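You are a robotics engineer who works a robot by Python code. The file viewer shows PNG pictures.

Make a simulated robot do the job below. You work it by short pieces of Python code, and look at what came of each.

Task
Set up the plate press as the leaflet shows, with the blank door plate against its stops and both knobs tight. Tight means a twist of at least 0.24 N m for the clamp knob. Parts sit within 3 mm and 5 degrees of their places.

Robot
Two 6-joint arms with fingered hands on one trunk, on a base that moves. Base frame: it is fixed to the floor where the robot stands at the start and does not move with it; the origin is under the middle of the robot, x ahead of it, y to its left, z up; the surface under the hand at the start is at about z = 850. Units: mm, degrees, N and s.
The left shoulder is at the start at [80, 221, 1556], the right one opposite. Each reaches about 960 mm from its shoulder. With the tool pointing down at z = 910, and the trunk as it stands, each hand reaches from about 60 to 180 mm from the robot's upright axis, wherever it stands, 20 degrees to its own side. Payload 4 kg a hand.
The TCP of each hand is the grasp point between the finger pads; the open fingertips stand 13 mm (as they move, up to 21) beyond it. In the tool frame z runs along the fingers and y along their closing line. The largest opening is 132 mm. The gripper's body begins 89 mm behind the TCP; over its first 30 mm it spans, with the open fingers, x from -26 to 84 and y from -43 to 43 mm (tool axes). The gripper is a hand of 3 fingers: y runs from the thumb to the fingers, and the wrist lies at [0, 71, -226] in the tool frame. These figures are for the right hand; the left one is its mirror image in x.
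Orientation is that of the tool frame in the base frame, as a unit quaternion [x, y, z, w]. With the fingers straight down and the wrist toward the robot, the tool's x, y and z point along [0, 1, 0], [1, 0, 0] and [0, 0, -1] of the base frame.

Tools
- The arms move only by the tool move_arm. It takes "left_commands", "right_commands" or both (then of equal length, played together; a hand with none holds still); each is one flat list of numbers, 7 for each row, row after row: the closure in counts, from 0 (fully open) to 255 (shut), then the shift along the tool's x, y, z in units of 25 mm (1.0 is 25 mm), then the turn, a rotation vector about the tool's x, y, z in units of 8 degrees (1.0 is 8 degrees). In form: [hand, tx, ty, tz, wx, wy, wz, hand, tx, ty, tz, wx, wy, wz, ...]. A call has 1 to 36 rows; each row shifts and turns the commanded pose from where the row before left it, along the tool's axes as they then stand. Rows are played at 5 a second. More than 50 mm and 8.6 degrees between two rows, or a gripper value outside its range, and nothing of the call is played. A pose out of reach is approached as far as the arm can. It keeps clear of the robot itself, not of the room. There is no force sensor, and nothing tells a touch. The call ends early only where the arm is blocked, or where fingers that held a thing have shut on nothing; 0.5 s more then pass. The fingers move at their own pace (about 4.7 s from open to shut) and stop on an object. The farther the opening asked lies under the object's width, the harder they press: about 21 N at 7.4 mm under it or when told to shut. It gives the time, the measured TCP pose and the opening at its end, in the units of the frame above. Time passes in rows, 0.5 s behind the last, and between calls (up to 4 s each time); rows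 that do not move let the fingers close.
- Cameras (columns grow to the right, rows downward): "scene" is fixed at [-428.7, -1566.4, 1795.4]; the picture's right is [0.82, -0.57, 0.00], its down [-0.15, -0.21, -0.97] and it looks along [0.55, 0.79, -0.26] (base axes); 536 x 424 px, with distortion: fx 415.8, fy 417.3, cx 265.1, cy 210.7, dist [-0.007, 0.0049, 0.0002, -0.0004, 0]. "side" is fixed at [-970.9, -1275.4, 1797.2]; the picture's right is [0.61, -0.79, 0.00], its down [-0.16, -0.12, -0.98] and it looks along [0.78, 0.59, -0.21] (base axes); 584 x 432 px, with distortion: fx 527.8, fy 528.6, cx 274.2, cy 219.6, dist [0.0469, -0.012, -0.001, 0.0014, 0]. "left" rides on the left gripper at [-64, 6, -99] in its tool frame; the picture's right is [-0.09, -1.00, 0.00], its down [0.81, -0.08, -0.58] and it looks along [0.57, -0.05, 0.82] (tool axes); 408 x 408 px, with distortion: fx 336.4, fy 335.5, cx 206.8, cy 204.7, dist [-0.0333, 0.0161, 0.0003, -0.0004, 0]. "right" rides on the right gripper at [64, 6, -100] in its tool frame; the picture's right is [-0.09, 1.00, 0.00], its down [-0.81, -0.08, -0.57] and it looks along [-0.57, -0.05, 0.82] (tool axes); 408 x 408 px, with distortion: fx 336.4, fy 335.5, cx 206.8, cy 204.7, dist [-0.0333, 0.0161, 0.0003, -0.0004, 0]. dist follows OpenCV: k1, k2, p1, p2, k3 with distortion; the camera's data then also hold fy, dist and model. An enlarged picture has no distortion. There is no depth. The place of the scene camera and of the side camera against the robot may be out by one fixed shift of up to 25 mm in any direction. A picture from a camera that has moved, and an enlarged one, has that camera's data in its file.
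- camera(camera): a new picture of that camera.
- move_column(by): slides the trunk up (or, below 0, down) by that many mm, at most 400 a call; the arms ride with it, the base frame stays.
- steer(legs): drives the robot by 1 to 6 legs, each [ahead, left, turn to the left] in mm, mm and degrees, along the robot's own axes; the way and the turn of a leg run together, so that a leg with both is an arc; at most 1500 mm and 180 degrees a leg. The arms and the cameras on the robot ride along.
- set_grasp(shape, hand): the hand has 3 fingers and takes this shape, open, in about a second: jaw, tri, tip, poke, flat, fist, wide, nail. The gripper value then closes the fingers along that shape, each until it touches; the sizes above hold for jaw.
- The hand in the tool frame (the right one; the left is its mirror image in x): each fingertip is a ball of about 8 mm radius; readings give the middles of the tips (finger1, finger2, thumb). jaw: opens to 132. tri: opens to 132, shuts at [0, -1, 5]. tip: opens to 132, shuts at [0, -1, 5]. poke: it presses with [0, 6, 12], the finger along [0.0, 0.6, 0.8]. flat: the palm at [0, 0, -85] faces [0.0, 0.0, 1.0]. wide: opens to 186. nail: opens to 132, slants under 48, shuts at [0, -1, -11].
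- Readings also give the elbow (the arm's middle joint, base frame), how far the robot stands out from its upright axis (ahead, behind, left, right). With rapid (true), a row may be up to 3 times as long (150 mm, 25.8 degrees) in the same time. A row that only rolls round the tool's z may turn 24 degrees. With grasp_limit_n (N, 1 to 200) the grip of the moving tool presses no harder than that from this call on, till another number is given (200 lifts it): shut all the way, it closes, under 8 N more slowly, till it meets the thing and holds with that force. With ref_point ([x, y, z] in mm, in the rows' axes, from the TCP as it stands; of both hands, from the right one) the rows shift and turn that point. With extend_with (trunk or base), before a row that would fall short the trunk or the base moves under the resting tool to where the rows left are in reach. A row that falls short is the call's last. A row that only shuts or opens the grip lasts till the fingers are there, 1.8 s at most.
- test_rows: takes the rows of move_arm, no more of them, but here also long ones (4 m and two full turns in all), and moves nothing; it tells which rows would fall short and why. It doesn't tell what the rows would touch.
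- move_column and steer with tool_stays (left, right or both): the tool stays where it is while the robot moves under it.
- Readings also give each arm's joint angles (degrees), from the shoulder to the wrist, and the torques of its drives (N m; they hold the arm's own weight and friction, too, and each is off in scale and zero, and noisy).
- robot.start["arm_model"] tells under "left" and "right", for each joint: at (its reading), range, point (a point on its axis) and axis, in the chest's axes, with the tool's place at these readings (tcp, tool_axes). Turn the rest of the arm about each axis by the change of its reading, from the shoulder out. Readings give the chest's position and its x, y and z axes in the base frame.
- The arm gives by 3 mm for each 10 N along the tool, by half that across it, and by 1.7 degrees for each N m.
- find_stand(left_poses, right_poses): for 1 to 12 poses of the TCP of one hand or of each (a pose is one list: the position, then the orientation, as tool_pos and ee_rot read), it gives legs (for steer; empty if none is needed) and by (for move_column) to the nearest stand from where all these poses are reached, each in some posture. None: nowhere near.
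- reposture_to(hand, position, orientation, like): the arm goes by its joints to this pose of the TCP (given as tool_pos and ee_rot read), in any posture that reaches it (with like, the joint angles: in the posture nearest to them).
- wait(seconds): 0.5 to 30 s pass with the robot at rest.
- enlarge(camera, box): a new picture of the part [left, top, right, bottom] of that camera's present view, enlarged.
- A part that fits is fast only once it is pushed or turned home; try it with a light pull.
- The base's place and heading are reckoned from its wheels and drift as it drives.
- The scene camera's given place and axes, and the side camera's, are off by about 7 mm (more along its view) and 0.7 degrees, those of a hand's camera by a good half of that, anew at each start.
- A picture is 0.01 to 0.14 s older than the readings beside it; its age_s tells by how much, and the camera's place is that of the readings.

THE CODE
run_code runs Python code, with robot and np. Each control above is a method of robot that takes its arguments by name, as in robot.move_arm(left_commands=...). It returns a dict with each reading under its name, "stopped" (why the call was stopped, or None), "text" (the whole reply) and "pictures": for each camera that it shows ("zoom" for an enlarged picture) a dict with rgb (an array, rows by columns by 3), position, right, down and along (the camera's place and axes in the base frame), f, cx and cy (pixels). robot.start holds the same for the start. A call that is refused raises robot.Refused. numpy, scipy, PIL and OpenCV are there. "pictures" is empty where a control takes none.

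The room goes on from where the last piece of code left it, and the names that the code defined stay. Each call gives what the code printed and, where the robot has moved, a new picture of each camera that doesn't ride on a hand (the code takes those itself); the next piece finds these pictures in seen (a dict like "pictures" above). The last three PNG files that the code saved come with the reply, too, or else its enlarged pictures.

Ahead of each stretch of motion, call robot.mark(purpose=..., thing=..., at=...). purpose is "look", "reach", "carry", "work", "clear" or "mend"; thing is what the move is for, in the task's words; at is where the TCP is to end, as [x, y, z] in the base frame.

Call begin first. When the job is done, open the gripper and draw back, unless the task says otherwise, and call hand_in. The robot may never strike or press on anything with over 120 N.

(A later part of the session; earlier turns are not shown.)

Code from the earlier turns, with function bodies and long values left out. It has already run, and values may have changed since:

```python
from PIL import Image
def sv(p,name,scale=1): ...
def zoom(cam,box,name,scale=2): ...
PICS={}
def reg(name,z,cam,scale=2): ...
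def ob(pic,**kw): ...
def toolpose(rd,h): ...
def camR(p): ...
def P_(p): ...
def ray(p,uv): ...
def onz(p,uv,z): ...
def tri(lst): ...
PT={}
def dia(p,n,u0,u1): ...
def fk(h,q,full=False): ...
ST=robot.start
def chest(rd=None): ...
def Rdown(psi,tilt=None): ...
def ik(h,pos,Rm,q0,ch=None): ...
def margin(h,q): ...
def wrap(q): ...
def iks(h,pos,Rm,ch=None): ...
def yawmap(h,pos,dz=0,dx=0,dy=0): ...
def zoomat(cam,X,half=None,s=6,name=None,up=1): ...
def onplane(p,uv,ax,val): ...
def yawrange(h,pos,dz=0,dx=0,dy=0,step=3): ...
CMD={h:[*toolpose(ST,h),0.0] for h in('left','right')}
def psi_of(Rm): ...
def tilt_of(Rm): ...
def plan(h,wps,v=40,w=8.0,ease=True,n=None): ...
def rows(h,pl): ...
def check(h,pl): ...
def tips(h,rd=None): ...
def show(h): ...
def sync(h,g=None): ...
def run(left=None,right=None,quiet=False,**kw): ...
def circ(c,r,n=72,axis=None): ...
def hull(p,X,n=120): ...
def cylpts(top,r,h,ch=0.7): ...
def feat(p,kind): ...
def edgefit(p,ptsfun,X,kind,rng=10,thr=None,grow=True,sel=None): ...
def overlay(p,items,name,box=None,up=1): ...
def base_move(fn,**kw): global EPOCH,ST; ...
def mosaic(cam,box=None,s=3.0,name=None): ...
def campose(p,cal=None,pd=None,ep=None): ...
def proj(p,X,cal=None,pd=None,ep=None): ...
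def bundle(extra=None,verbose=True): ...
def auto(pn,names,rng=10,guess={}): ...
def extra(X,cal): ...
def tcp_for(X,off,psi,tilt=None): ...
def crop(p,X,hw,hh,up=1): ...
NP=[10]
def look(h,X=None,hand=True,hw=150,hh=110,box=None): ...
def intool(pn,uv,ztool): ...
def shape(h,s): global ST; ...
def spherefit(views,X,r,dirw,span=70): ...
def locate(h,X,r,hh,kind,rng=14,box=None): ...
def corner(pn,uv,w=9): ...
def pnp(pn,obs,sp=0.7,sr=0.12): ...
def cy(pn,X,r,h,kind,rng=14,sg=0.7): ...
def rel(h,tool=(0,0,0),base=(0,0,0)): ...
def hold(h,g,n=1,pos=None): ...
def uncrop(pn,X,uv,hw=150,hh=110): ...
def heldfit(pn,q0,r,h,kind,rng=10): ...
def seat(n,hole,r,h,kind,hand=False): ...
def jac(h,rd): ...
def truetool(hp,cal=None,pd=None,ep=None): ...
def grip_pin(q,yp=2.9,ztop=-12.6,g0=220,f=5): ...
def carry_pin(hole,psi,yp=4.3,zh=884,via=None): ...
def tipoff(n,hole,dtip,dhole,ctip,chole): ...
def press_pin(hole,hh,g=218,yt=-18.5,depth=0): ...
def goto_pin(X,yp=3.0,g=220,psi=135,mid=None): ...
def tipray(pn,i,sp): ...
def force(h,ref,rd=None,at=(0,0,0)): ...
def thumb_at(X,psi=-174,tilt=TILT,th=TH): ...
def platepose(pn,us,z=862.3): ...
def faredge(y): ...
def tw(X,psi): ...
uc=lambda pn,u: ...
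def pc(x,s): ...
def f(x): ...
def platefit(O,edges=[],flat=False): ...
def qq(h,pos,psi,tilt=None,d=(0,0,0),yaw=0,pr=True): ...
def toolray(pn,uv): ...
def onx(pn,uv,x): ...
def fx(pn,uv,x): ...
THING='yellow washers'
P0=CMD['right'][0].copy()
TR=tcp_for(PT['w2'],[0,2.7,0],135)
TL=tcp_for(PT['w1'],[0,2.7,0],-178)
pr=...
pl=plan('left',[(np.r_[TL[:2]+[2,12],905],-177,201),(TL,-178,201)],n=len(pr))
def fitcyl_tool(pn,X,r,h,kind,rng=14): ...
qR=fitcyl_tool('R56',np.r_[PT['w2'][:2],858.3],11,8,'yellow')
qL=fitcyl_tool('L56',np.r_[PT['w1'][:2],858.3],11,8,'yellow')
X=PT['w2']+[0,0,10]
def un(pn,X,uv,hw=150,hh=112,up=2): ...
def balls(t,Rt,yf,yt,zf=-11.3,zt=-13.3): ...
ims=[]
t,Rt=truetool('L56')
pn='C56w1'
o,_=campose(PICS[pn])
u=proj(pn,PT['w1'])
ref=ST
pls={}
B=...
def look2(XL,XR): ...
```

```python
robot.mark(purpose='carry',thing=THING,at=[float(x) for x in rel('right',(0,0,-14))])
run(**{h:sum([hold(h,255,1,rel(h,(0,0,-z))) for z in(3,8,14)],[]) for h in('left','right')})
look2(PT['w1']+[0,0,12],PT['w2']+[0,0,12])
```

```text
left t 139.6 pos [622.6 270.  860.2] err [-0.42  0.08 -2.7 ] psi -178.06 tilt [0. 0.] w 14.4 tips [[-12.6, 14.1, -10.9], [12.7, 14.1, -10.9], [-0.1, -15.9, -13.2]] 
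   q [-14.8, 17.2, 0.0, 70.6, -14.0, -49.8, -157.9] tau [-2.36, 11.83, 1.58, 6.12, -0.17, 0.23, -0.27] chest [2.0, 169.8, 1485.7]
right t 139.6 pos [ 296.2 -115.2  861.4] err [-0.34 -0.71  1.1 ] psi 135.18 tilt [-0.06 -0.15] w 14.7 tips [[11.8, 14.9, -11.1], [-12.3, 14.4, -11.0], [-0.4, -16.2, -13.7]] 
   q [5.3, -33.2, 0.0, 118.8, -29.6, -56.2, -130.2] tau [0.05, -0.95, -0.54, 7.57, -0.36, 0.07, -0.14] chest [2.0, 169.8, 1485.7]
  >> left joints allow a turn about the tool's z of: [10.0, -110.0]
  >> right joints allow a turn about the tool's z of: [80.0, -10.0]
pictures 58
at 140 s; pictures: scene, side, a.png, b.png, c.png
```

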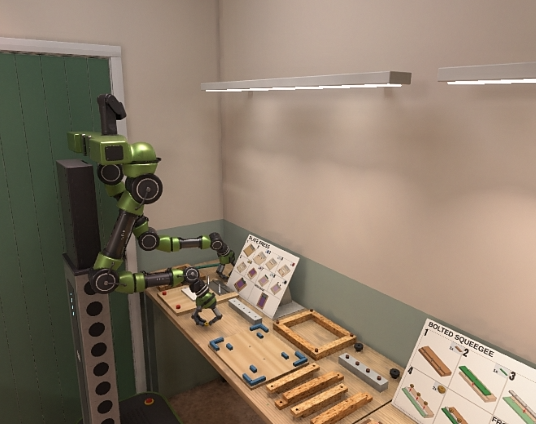

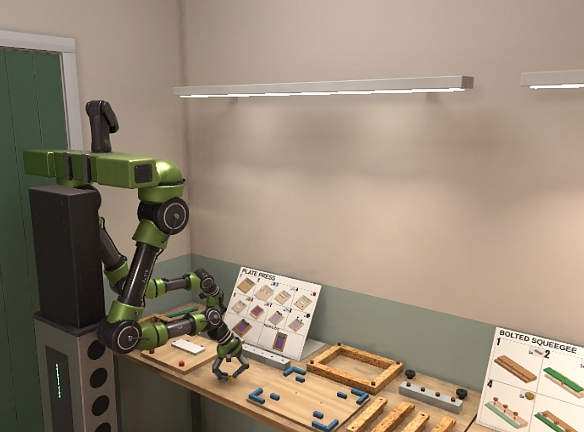

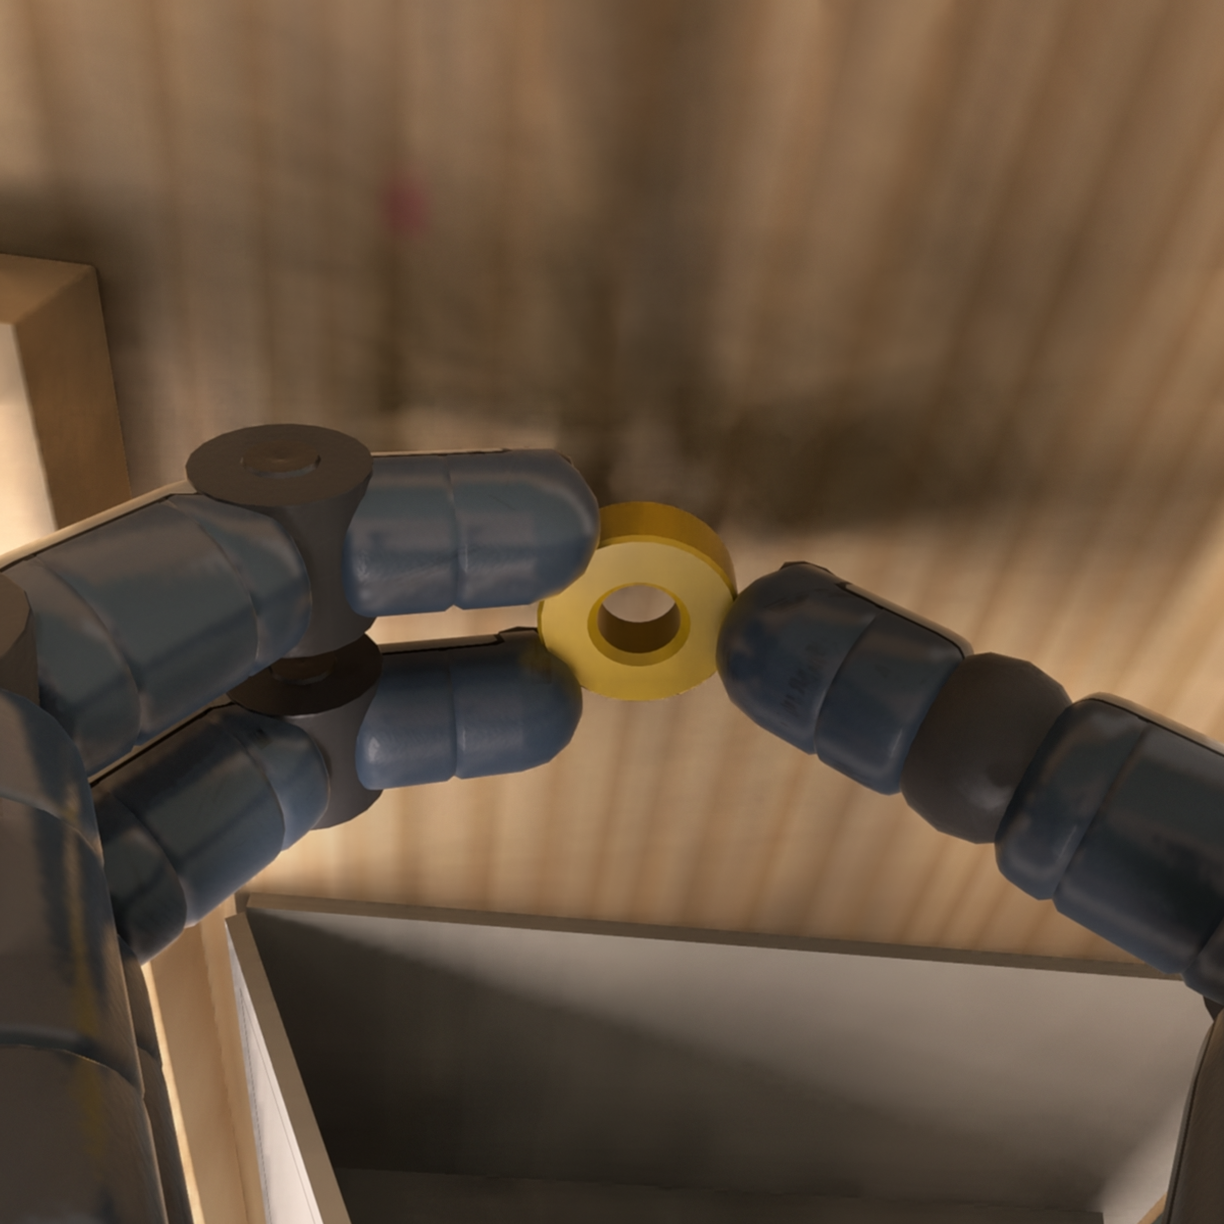

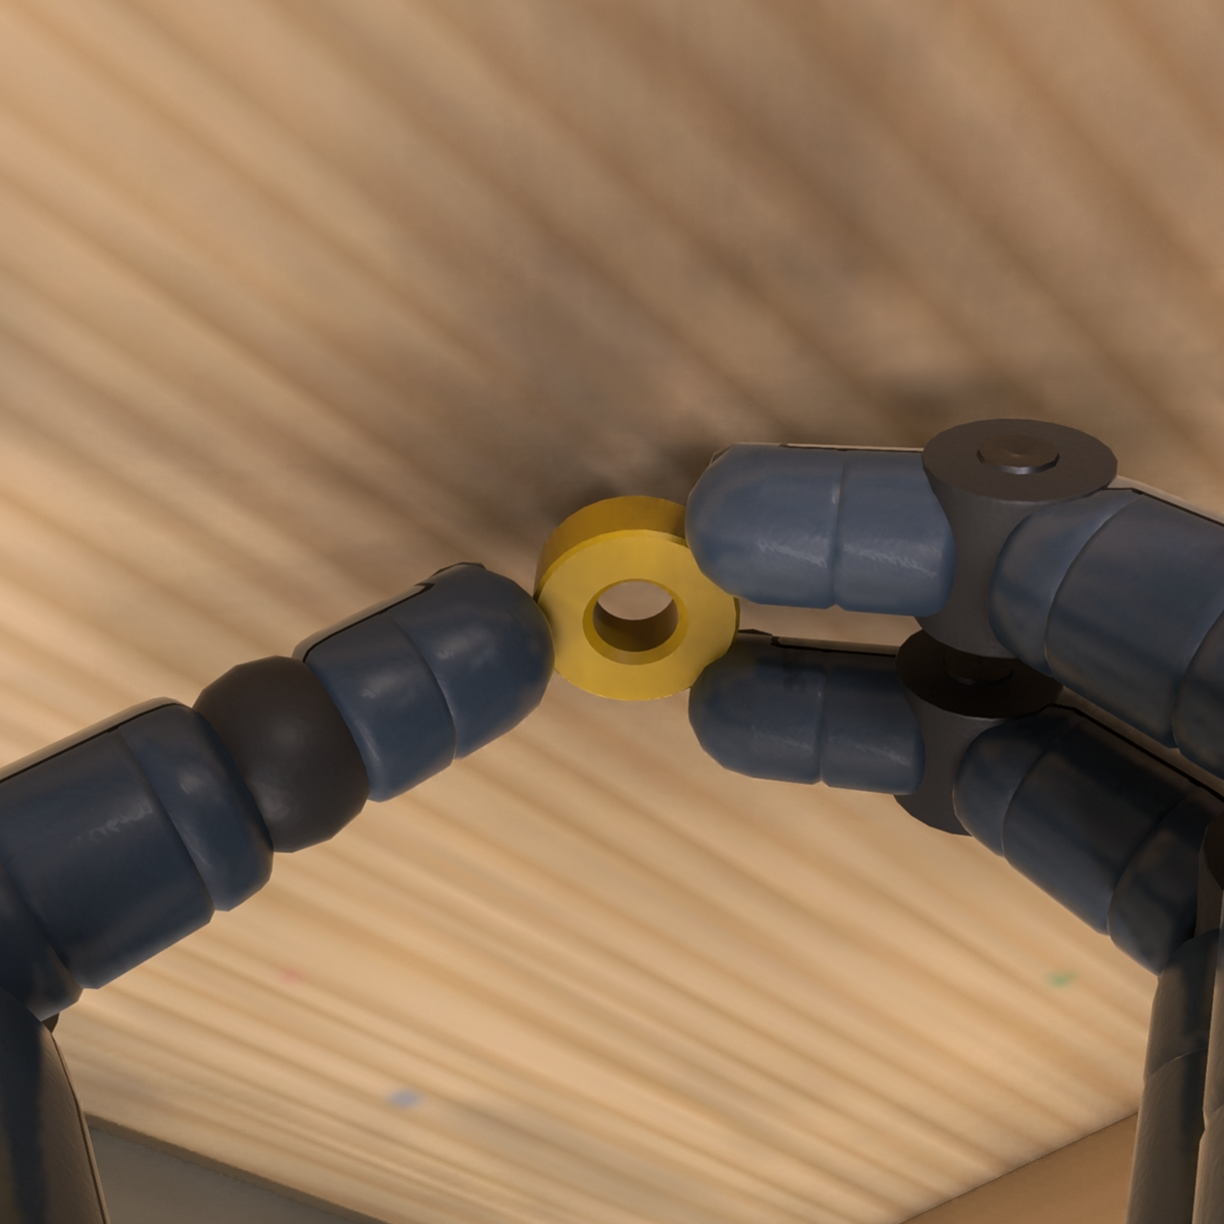

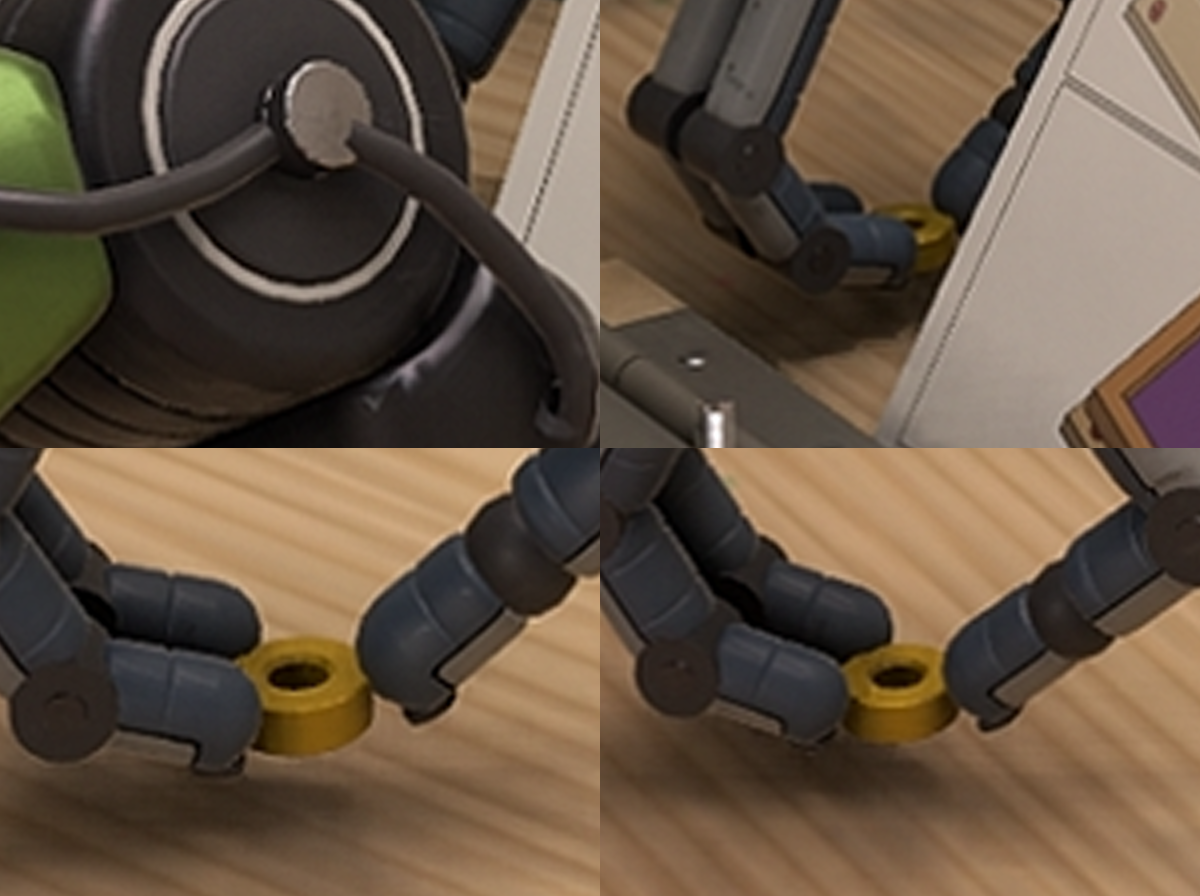

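```python
def inhand(pn,z=-10.7,r=11,h=8,kind='yellow',y=1.5):
    t,Rt=truetool(pn); return fitcyl_tool(pn,t+Rt@[0,y,z],r,h,kind)
wL=inhand('L58'); wR=inhand('R58')
T=tcp_for(PT['s1t']+[0,0,6+8],wL,-178)-[-0.2,0.5,-2.1]; print(T)
P0=CMD['left'][0].copy()
pl=plan('left',[(P0+[-8,-2,42],-178),(np.r_[P0[:2]*0.5+T[:2]*0.5,942],-178),(T+[10,3,12],-178),(T,-178)],v=26)
check('left',pl)
robot.mark(purpose='carry',thing='left yellow washer',at=[float(x) for x in T])
run(left=pl); n=look('left',PT['s1t']+[0,0,5])
```

```text
L58 X [622.37 269.83 870.77] dr 0.95 inl 68 tool [  0.47   0.77 -10.7 ] t [623.12 270.31 860.07]
R58 X [ 295.7  -113.24  870.98] dr -1.30 inl 75 tool [  0.51   2.02 -10.7 ] t [ 297.49 -114.31  860.28]
[485.55 230.69 928.36]
left rows 10 margins [14 13 12 13 13 15 17 19 21 21] q end [ -25.88   -0.62    0.    104.05  -18.8   -68.07 -150.75]
every row is in reach
left t 142.0 pos [487.2 232.  927. ] err [ 1.65  1.31 -1.36] psi -177.89 tilt [0. 0.] w 14.4 tips [[-12.6, 14.1, -10.9], [12.7, 14.1, -10.9], [-0.1, -15.9, -13.2]] 
   q [-25.9, -1.1, 0.0, 104.7, -18.9, -68.1, -150.8] tau [-1.92, 6.04, 2.09, 5.17, -0.17, 0.46, -0.22] chest [1.4, 169.8, 1485.7]
  >> left joints allow a turn about the tool's z of: [10.0, -80.0]
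pictures 59
at 142 s; pictures: scene, side, a.png, b.png, c.png
```

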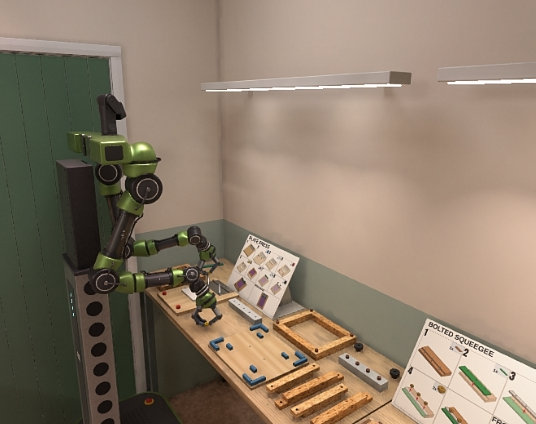

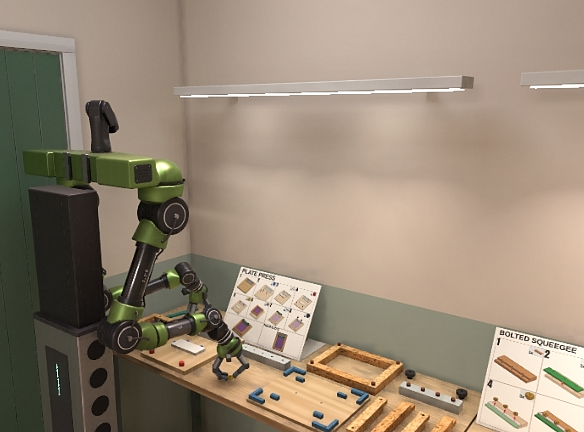

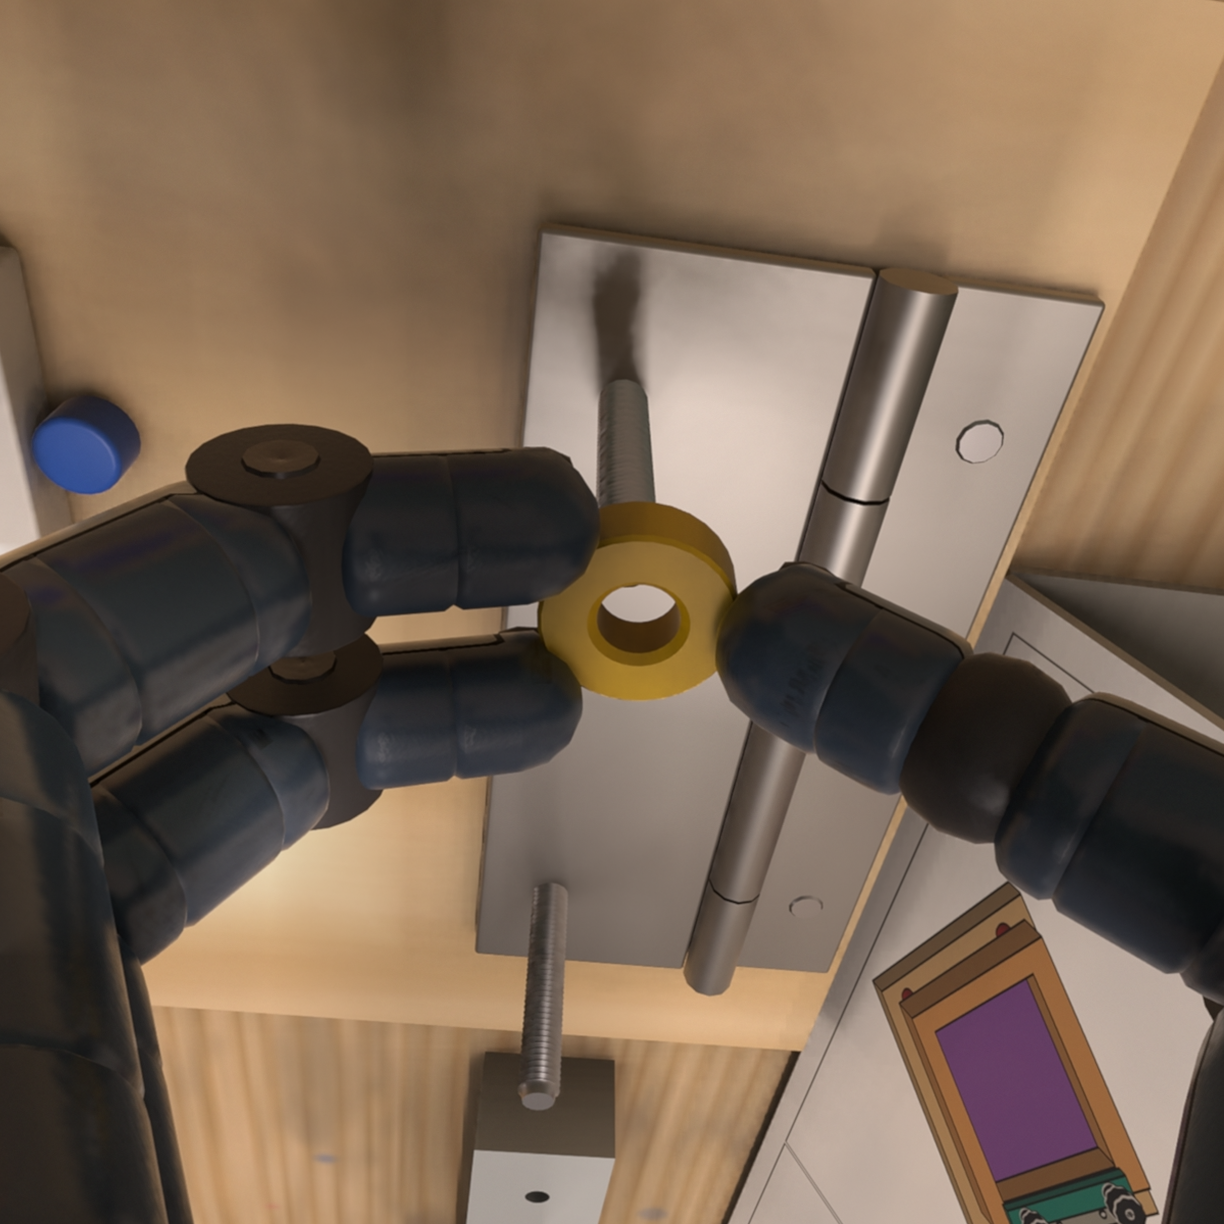

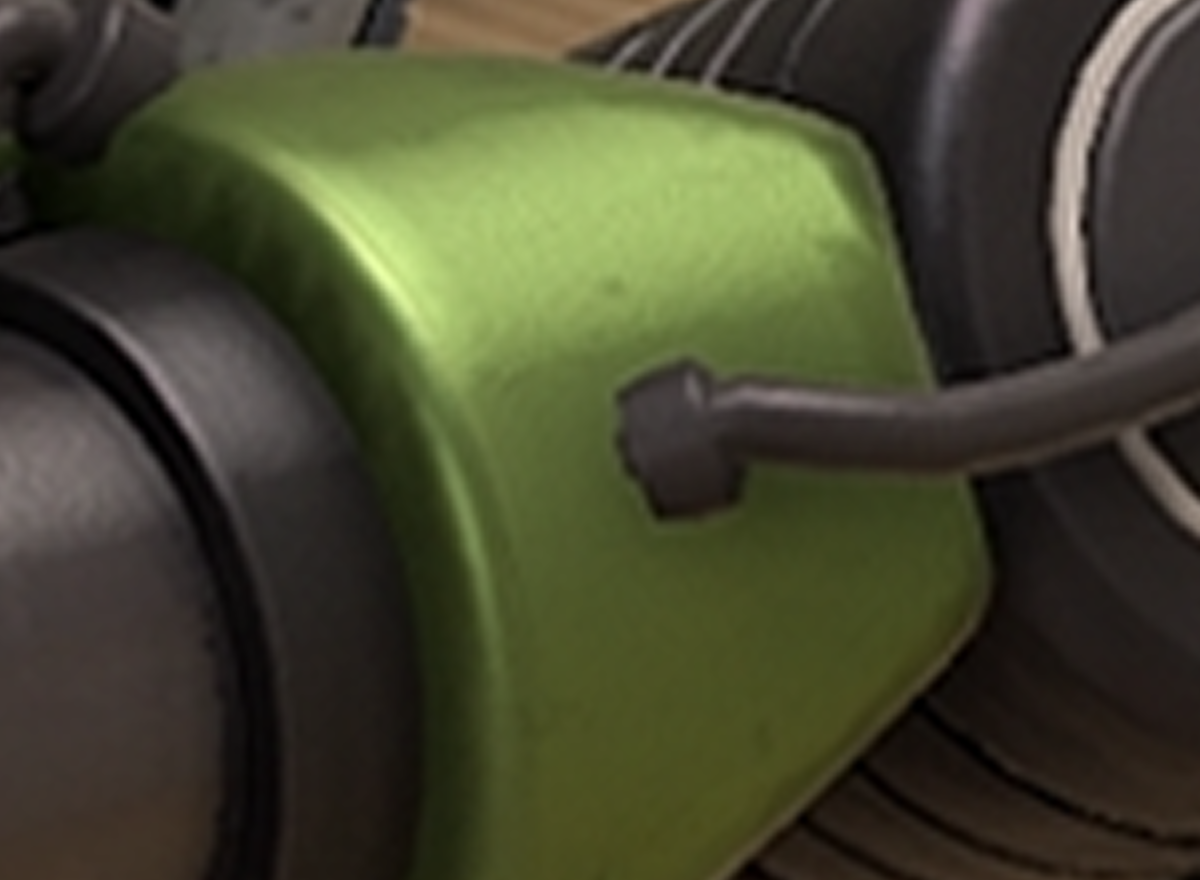

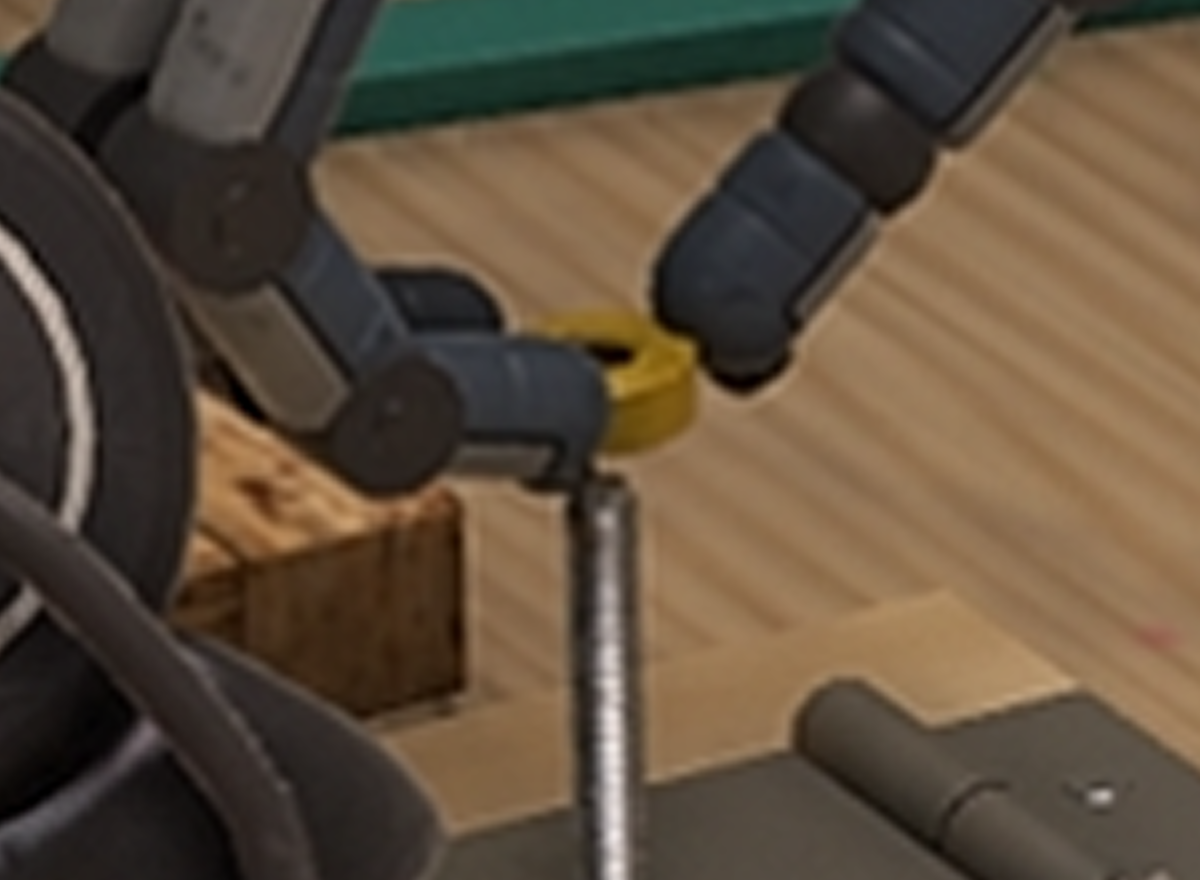

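```python
obs=[(PT['s1b'],(623,403),2),(PT['s2b'],(550,893),2),(PT['s2t'],(539,1101),2),(PT['sc1'],(980,442),2),(PT['sc3'],(806,907),2),(PT['lfNL'],(541,232),2),(PT['lfNR'],(477,951),2),cy('H59',PT['hB2']+[0,0,10],7,10,'blue',sg=1.5),(PT['hd1'],(473,1151),2),(PT['hd2'],(613,1158),2)]
t,Rt=pnp('H59',obs)
wL=inhand('H59'); W=t+Rt@wL
for z in(872.5,873.2,874): print(z,onz('H59',(623,403),z),onz('H59',(550,893),z))
print('s2t',onz('H59',(539,1101),923))
X=PT['s1t']+[0,0,5]
Wt=tri([('H59',(639,623)),('C59',uncrop('C59',X,(604,350)))]); print('washer top tri',Wt,'hand',W)
o,d=ray('C59',uncrop('C59',X,(600,487))); print('stud top on y=230.7',o+d*(230.7-o[1])/d[1])
overlay('H59',[cylpts(np.r_[W[:2],923],4,50),cylpts(np.r_[PT['s1t'][:2],923],4,50)],'a.png',box=[480,330,780,730],up=3);
```

```text
pnp H59 pd [-0.42  0.07  0.73  0.09  0.01 -0.18] res [ 3.27 -5.36 -0.19  1.23  1.27 -2.28 -4.97  7.75 -0.18  0.18 -0.09  0.19  1.64 -4.46 -2.57  1.28  2.43 -2.1   0.97  3.03] 
  true tool [486.22 232.13 925.37] minus reading [-0.98  0.13 -1.63] psi -177.89 [0.05 0.1 ]
H59 X [485.48 231.66 936.07] dr 0.77 inl 64 tool [  0.43   0.77 -10.7 ] t [486.22 232.13 925.37]
872.5 [484.42 230.09 872.5 ] [483.49 108.83 872.5 ]
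873.2 [484.37 230.39 873.2 ] [483.45 109.69 873.2 ]
874 [484.32 230.73 874.  ] [483.4  110.66 874.  ]
s2t [483.81 111.   923.  ]
washer top tri [485.71 232.79 937.48] hand [485.48 231.66 936.07]
stud top on y=230.7 [484.2  230.7  922.78]
at 142 s; pictures: a.png
```

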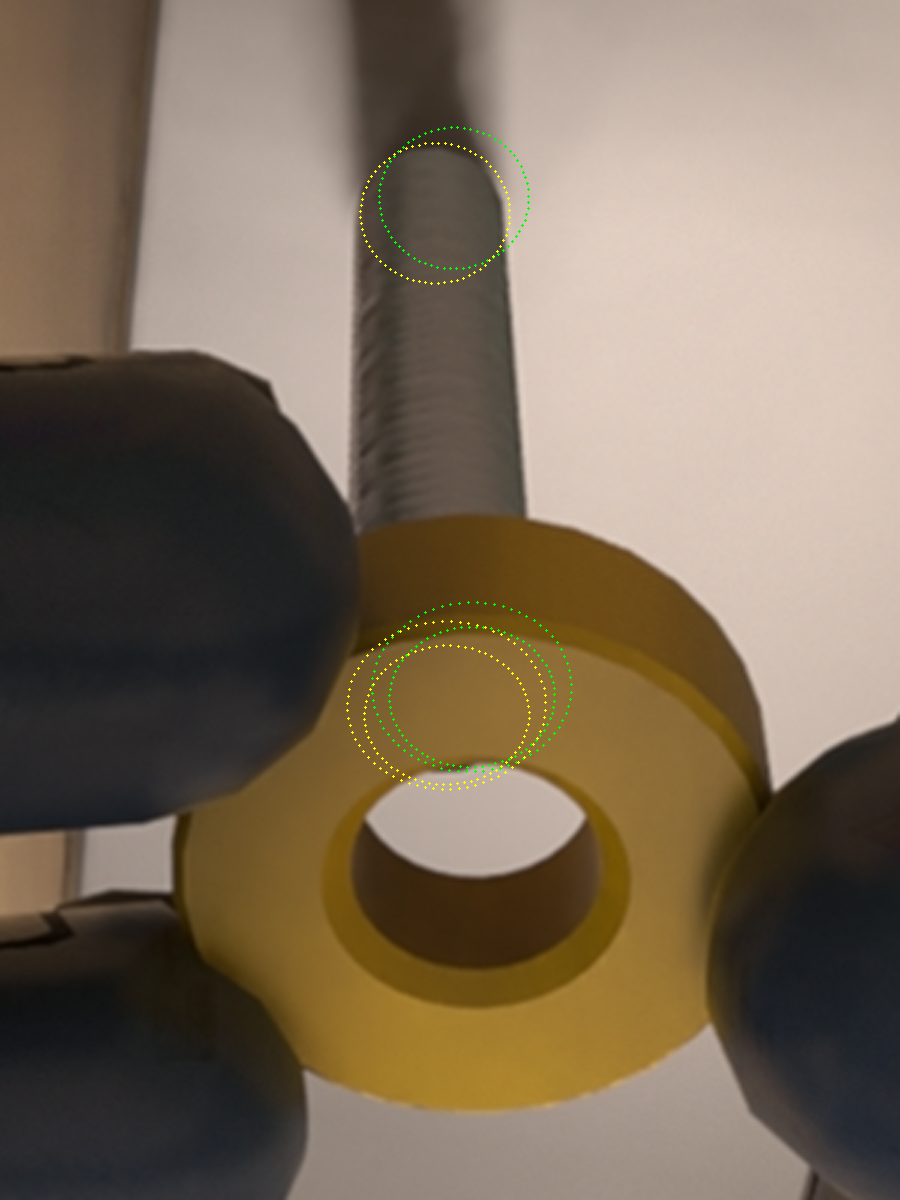

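```python
ref=ST; B=rel('left',base=(-1.2,-1.1,0))
robot.mark(purpose='carry',thing='left yellow washer',at=[float(B[0]),float(B[1]),float(B[2]-54)])
run(left=sum([hold('left',255,1,B-[0,0,z]) for z in(1.5,4,7,11,16)],[])); print(force('left',ref))
n=look('left',PT['s1t']+[0,0,0],box=[130,130,290,290])
```

```text
left t 143.6 pos [485.7 231.7 911.2] err [ 1.35  2.11 -1.16] psi -178.06 tilt [0.08 0.08] w 13.4 tips [[-12.0, 12.8, -10.7], [12.7, 14.1, -10.9], [0.5, -15.4, -11.3]] 
   q [-26.1, -1.5, 0.0, 102.4, -19.4, -65.7, -149.6] tau [-1.77, 5.84, 1.47, 5.55, -0.47, 0.24, -0.35] chest [1.4, 169.6, 1485.7]
  >> left joints allow a turn about the tool's z of: [10.0, -80.0]
[ 0.92 -1.4  -1.72]
pictures 60
at 144 s; pictures: scene, side, a.png, b.png, c.png
```

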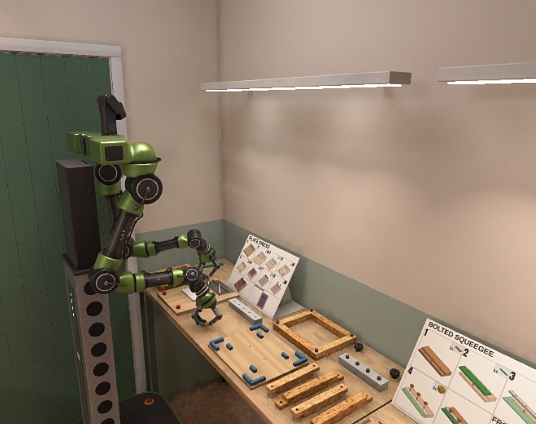

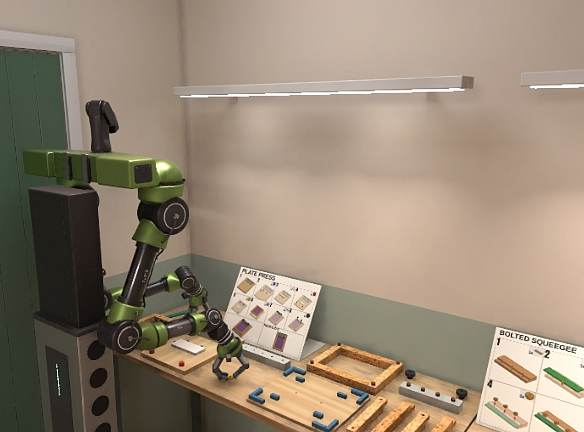

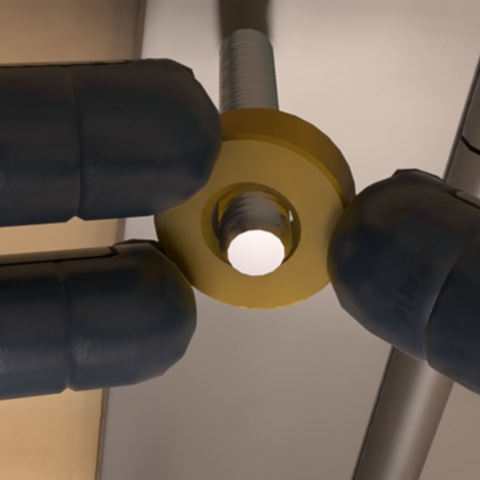

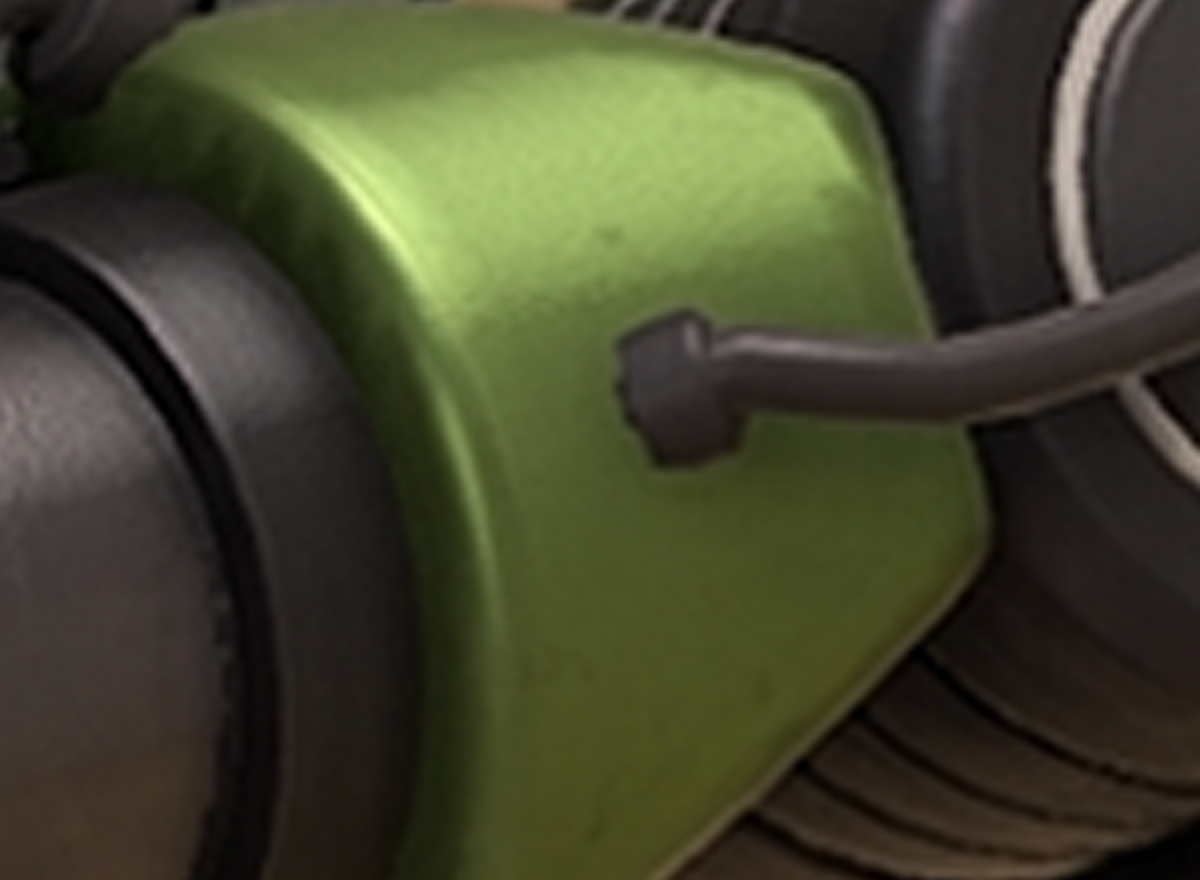

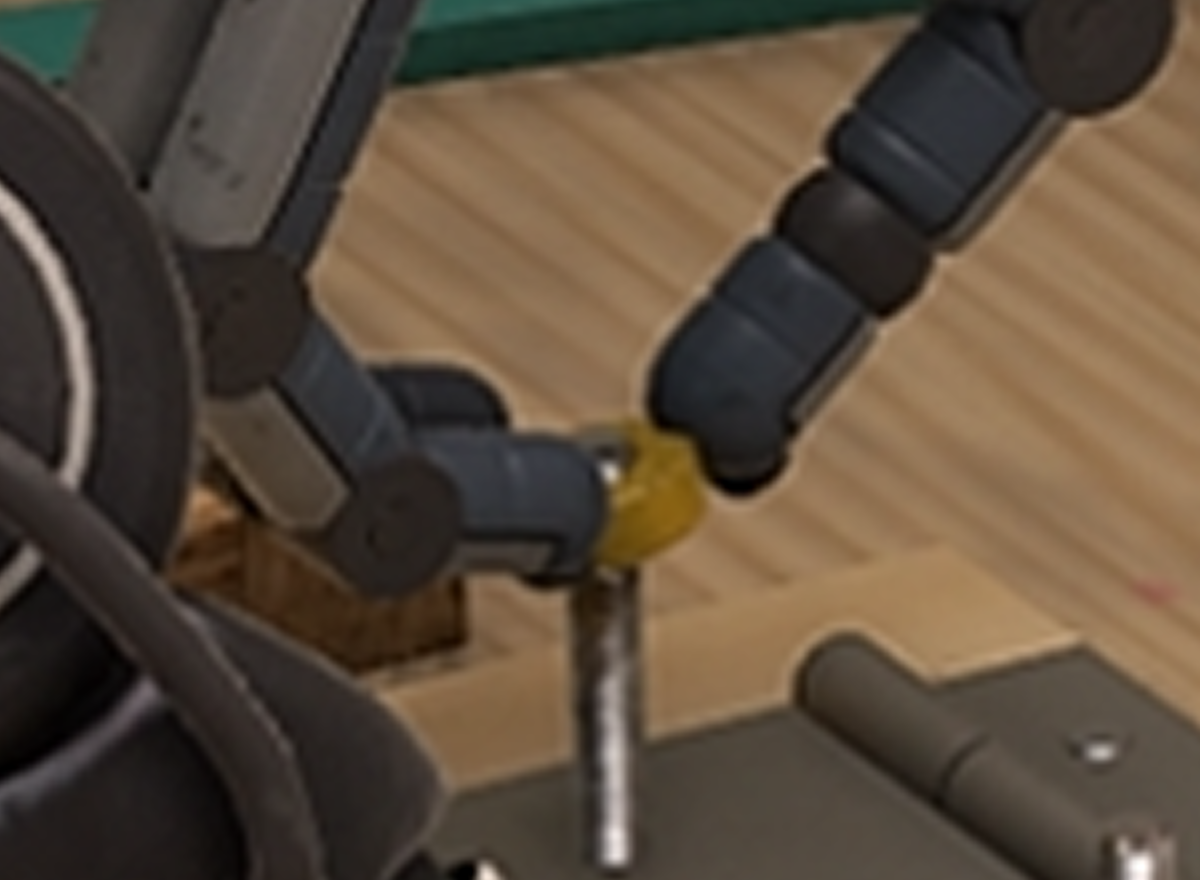

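```python
B=rel('left',base=(0,-0.6,0))
run(left=sum([hold('left',255,1,B-[0,0,z]) for z in(5,14,24,32,36.5)],[])+hold('left',255,1,B-[0,0,36.5])+hold('left',203,1,B-[0,0,36.5])); print(force('left',ref))
n=look('left',PT['s1b']+[0,0,10])
```

```text
left t 145.8 pos [485.2 230.8 874.2] err [ 0.85  1.81 -1.66] psi -178.06 tilt [0. 0.] w 26.5 tips [[-11.3, 20.6, -11.4], [12.2, 20.5, -10.6], [-0.1, -22.8, -12.1]] 
   q [-26.2, -1.7, 0.0, 96.5, -20.5, -59.9, -147.2] tau [-2.01, 6.52, 1.73, 5.72, -0.3, 0.27, -0.22] chest [1.2, 169.7, 1485.7]
  >> left joints allow a turn about the tool's z of: [10.0, -100.0]
[ 1.18 -0.47 -2.18]
pictures 61
at 146 s; pictures: scene, side, a.png, b.png, c.png
```

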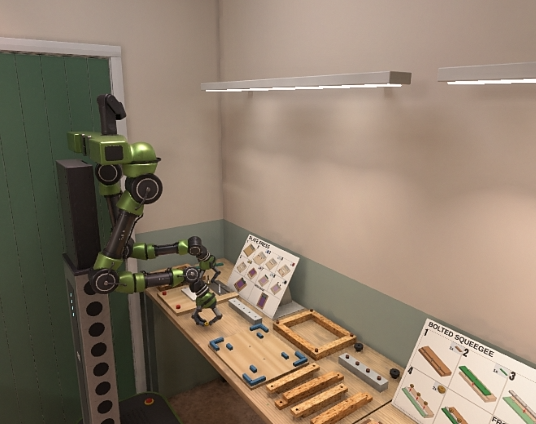

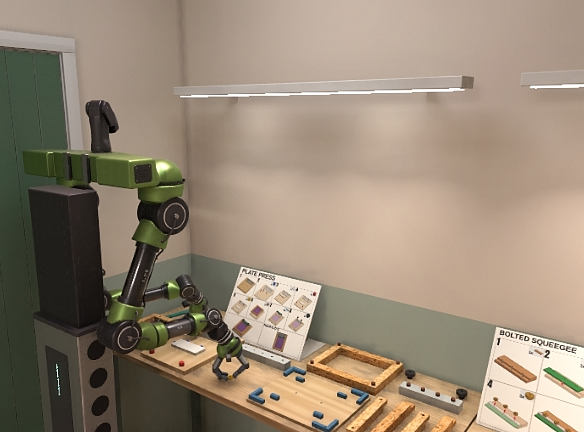

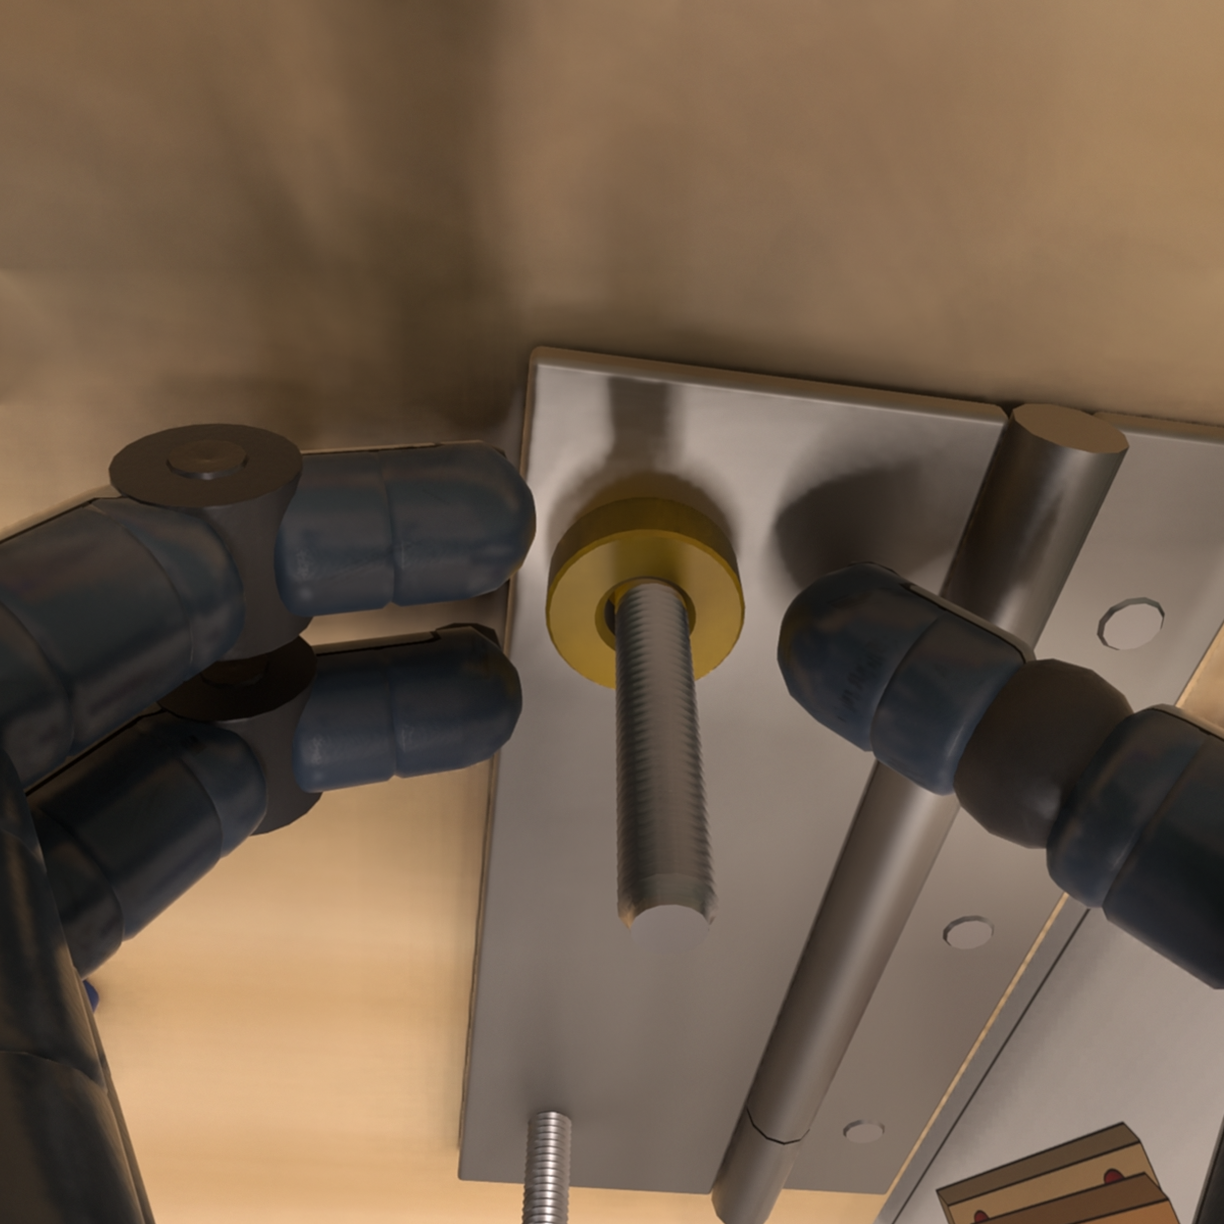

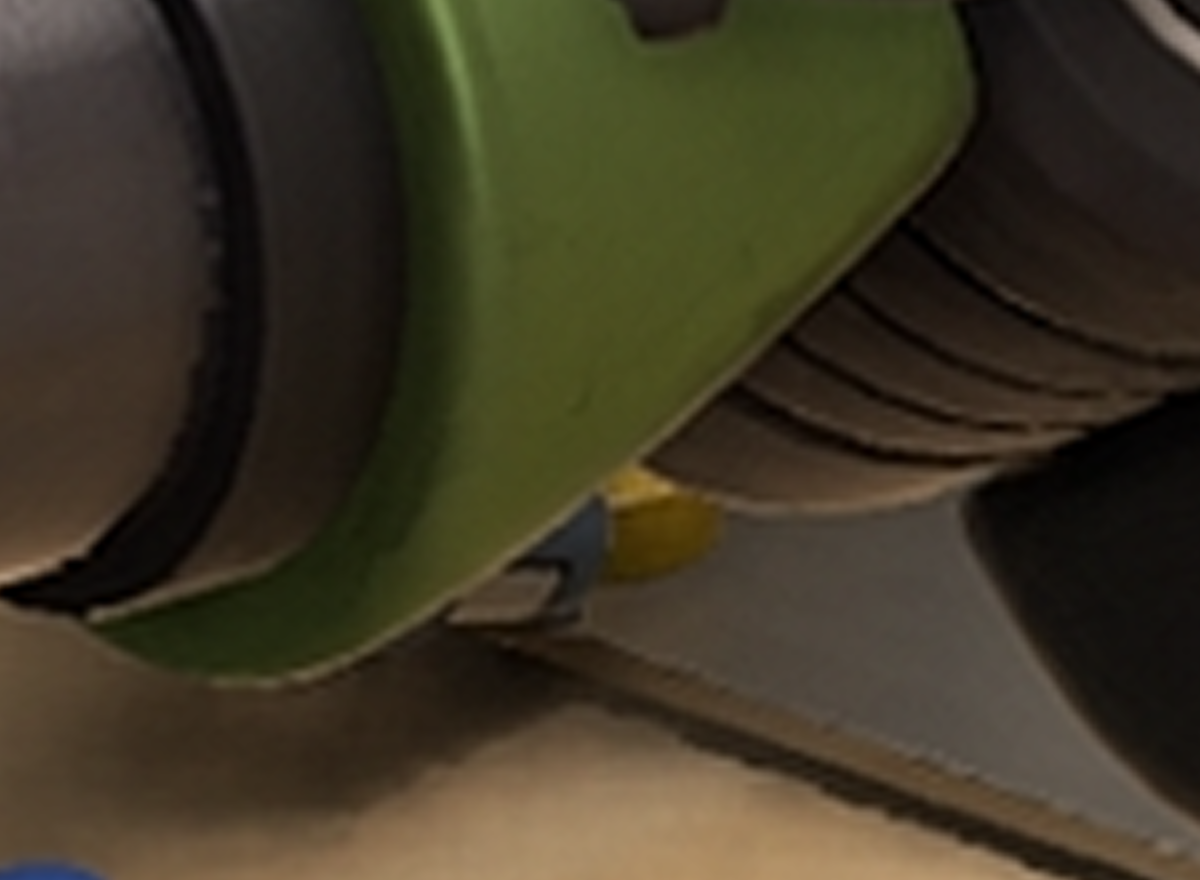

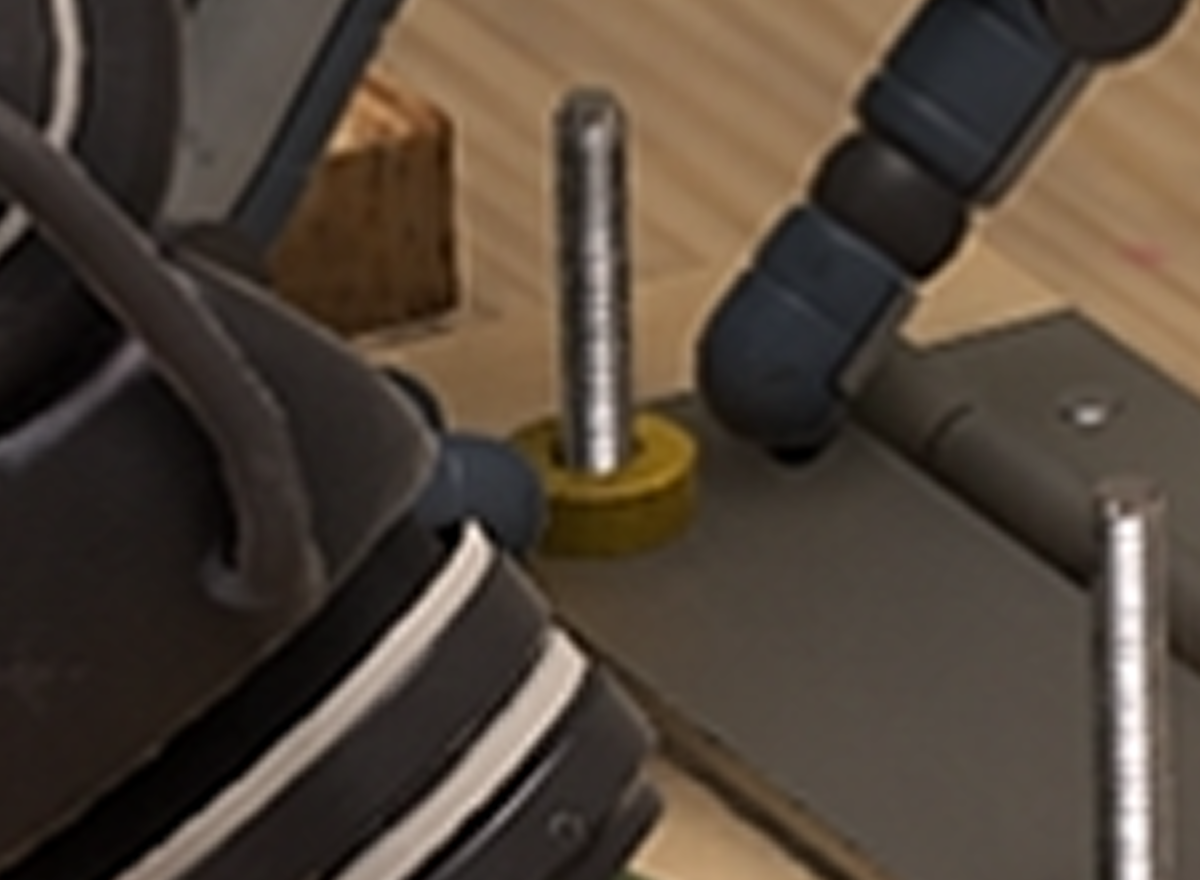

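```python
t,Rt=truetool('R56')
G=[np.array([t+Rt@[0,y,z] for z in np.arange(-140,1,2.)]) for y in(-60,-70,-80,60,70)]
u=proj('D56w2',t+[0,0,60])
overlay('D56w2',G,'a.png',box=[u[0]-330,u[1]-260,u[0]+330,u[1]+230],up=2);
sv(zoomat('scene',np.array([627,492,865.]),up=2,name='Cbar'),'b.png')
print(proj('Cbar',PT['bH1']),proj('Cbar',PT['bH2']))
```

```text
[417.58 453.39] [654.68 420.08]
at 146 s; pictures: a.png, b.png
```

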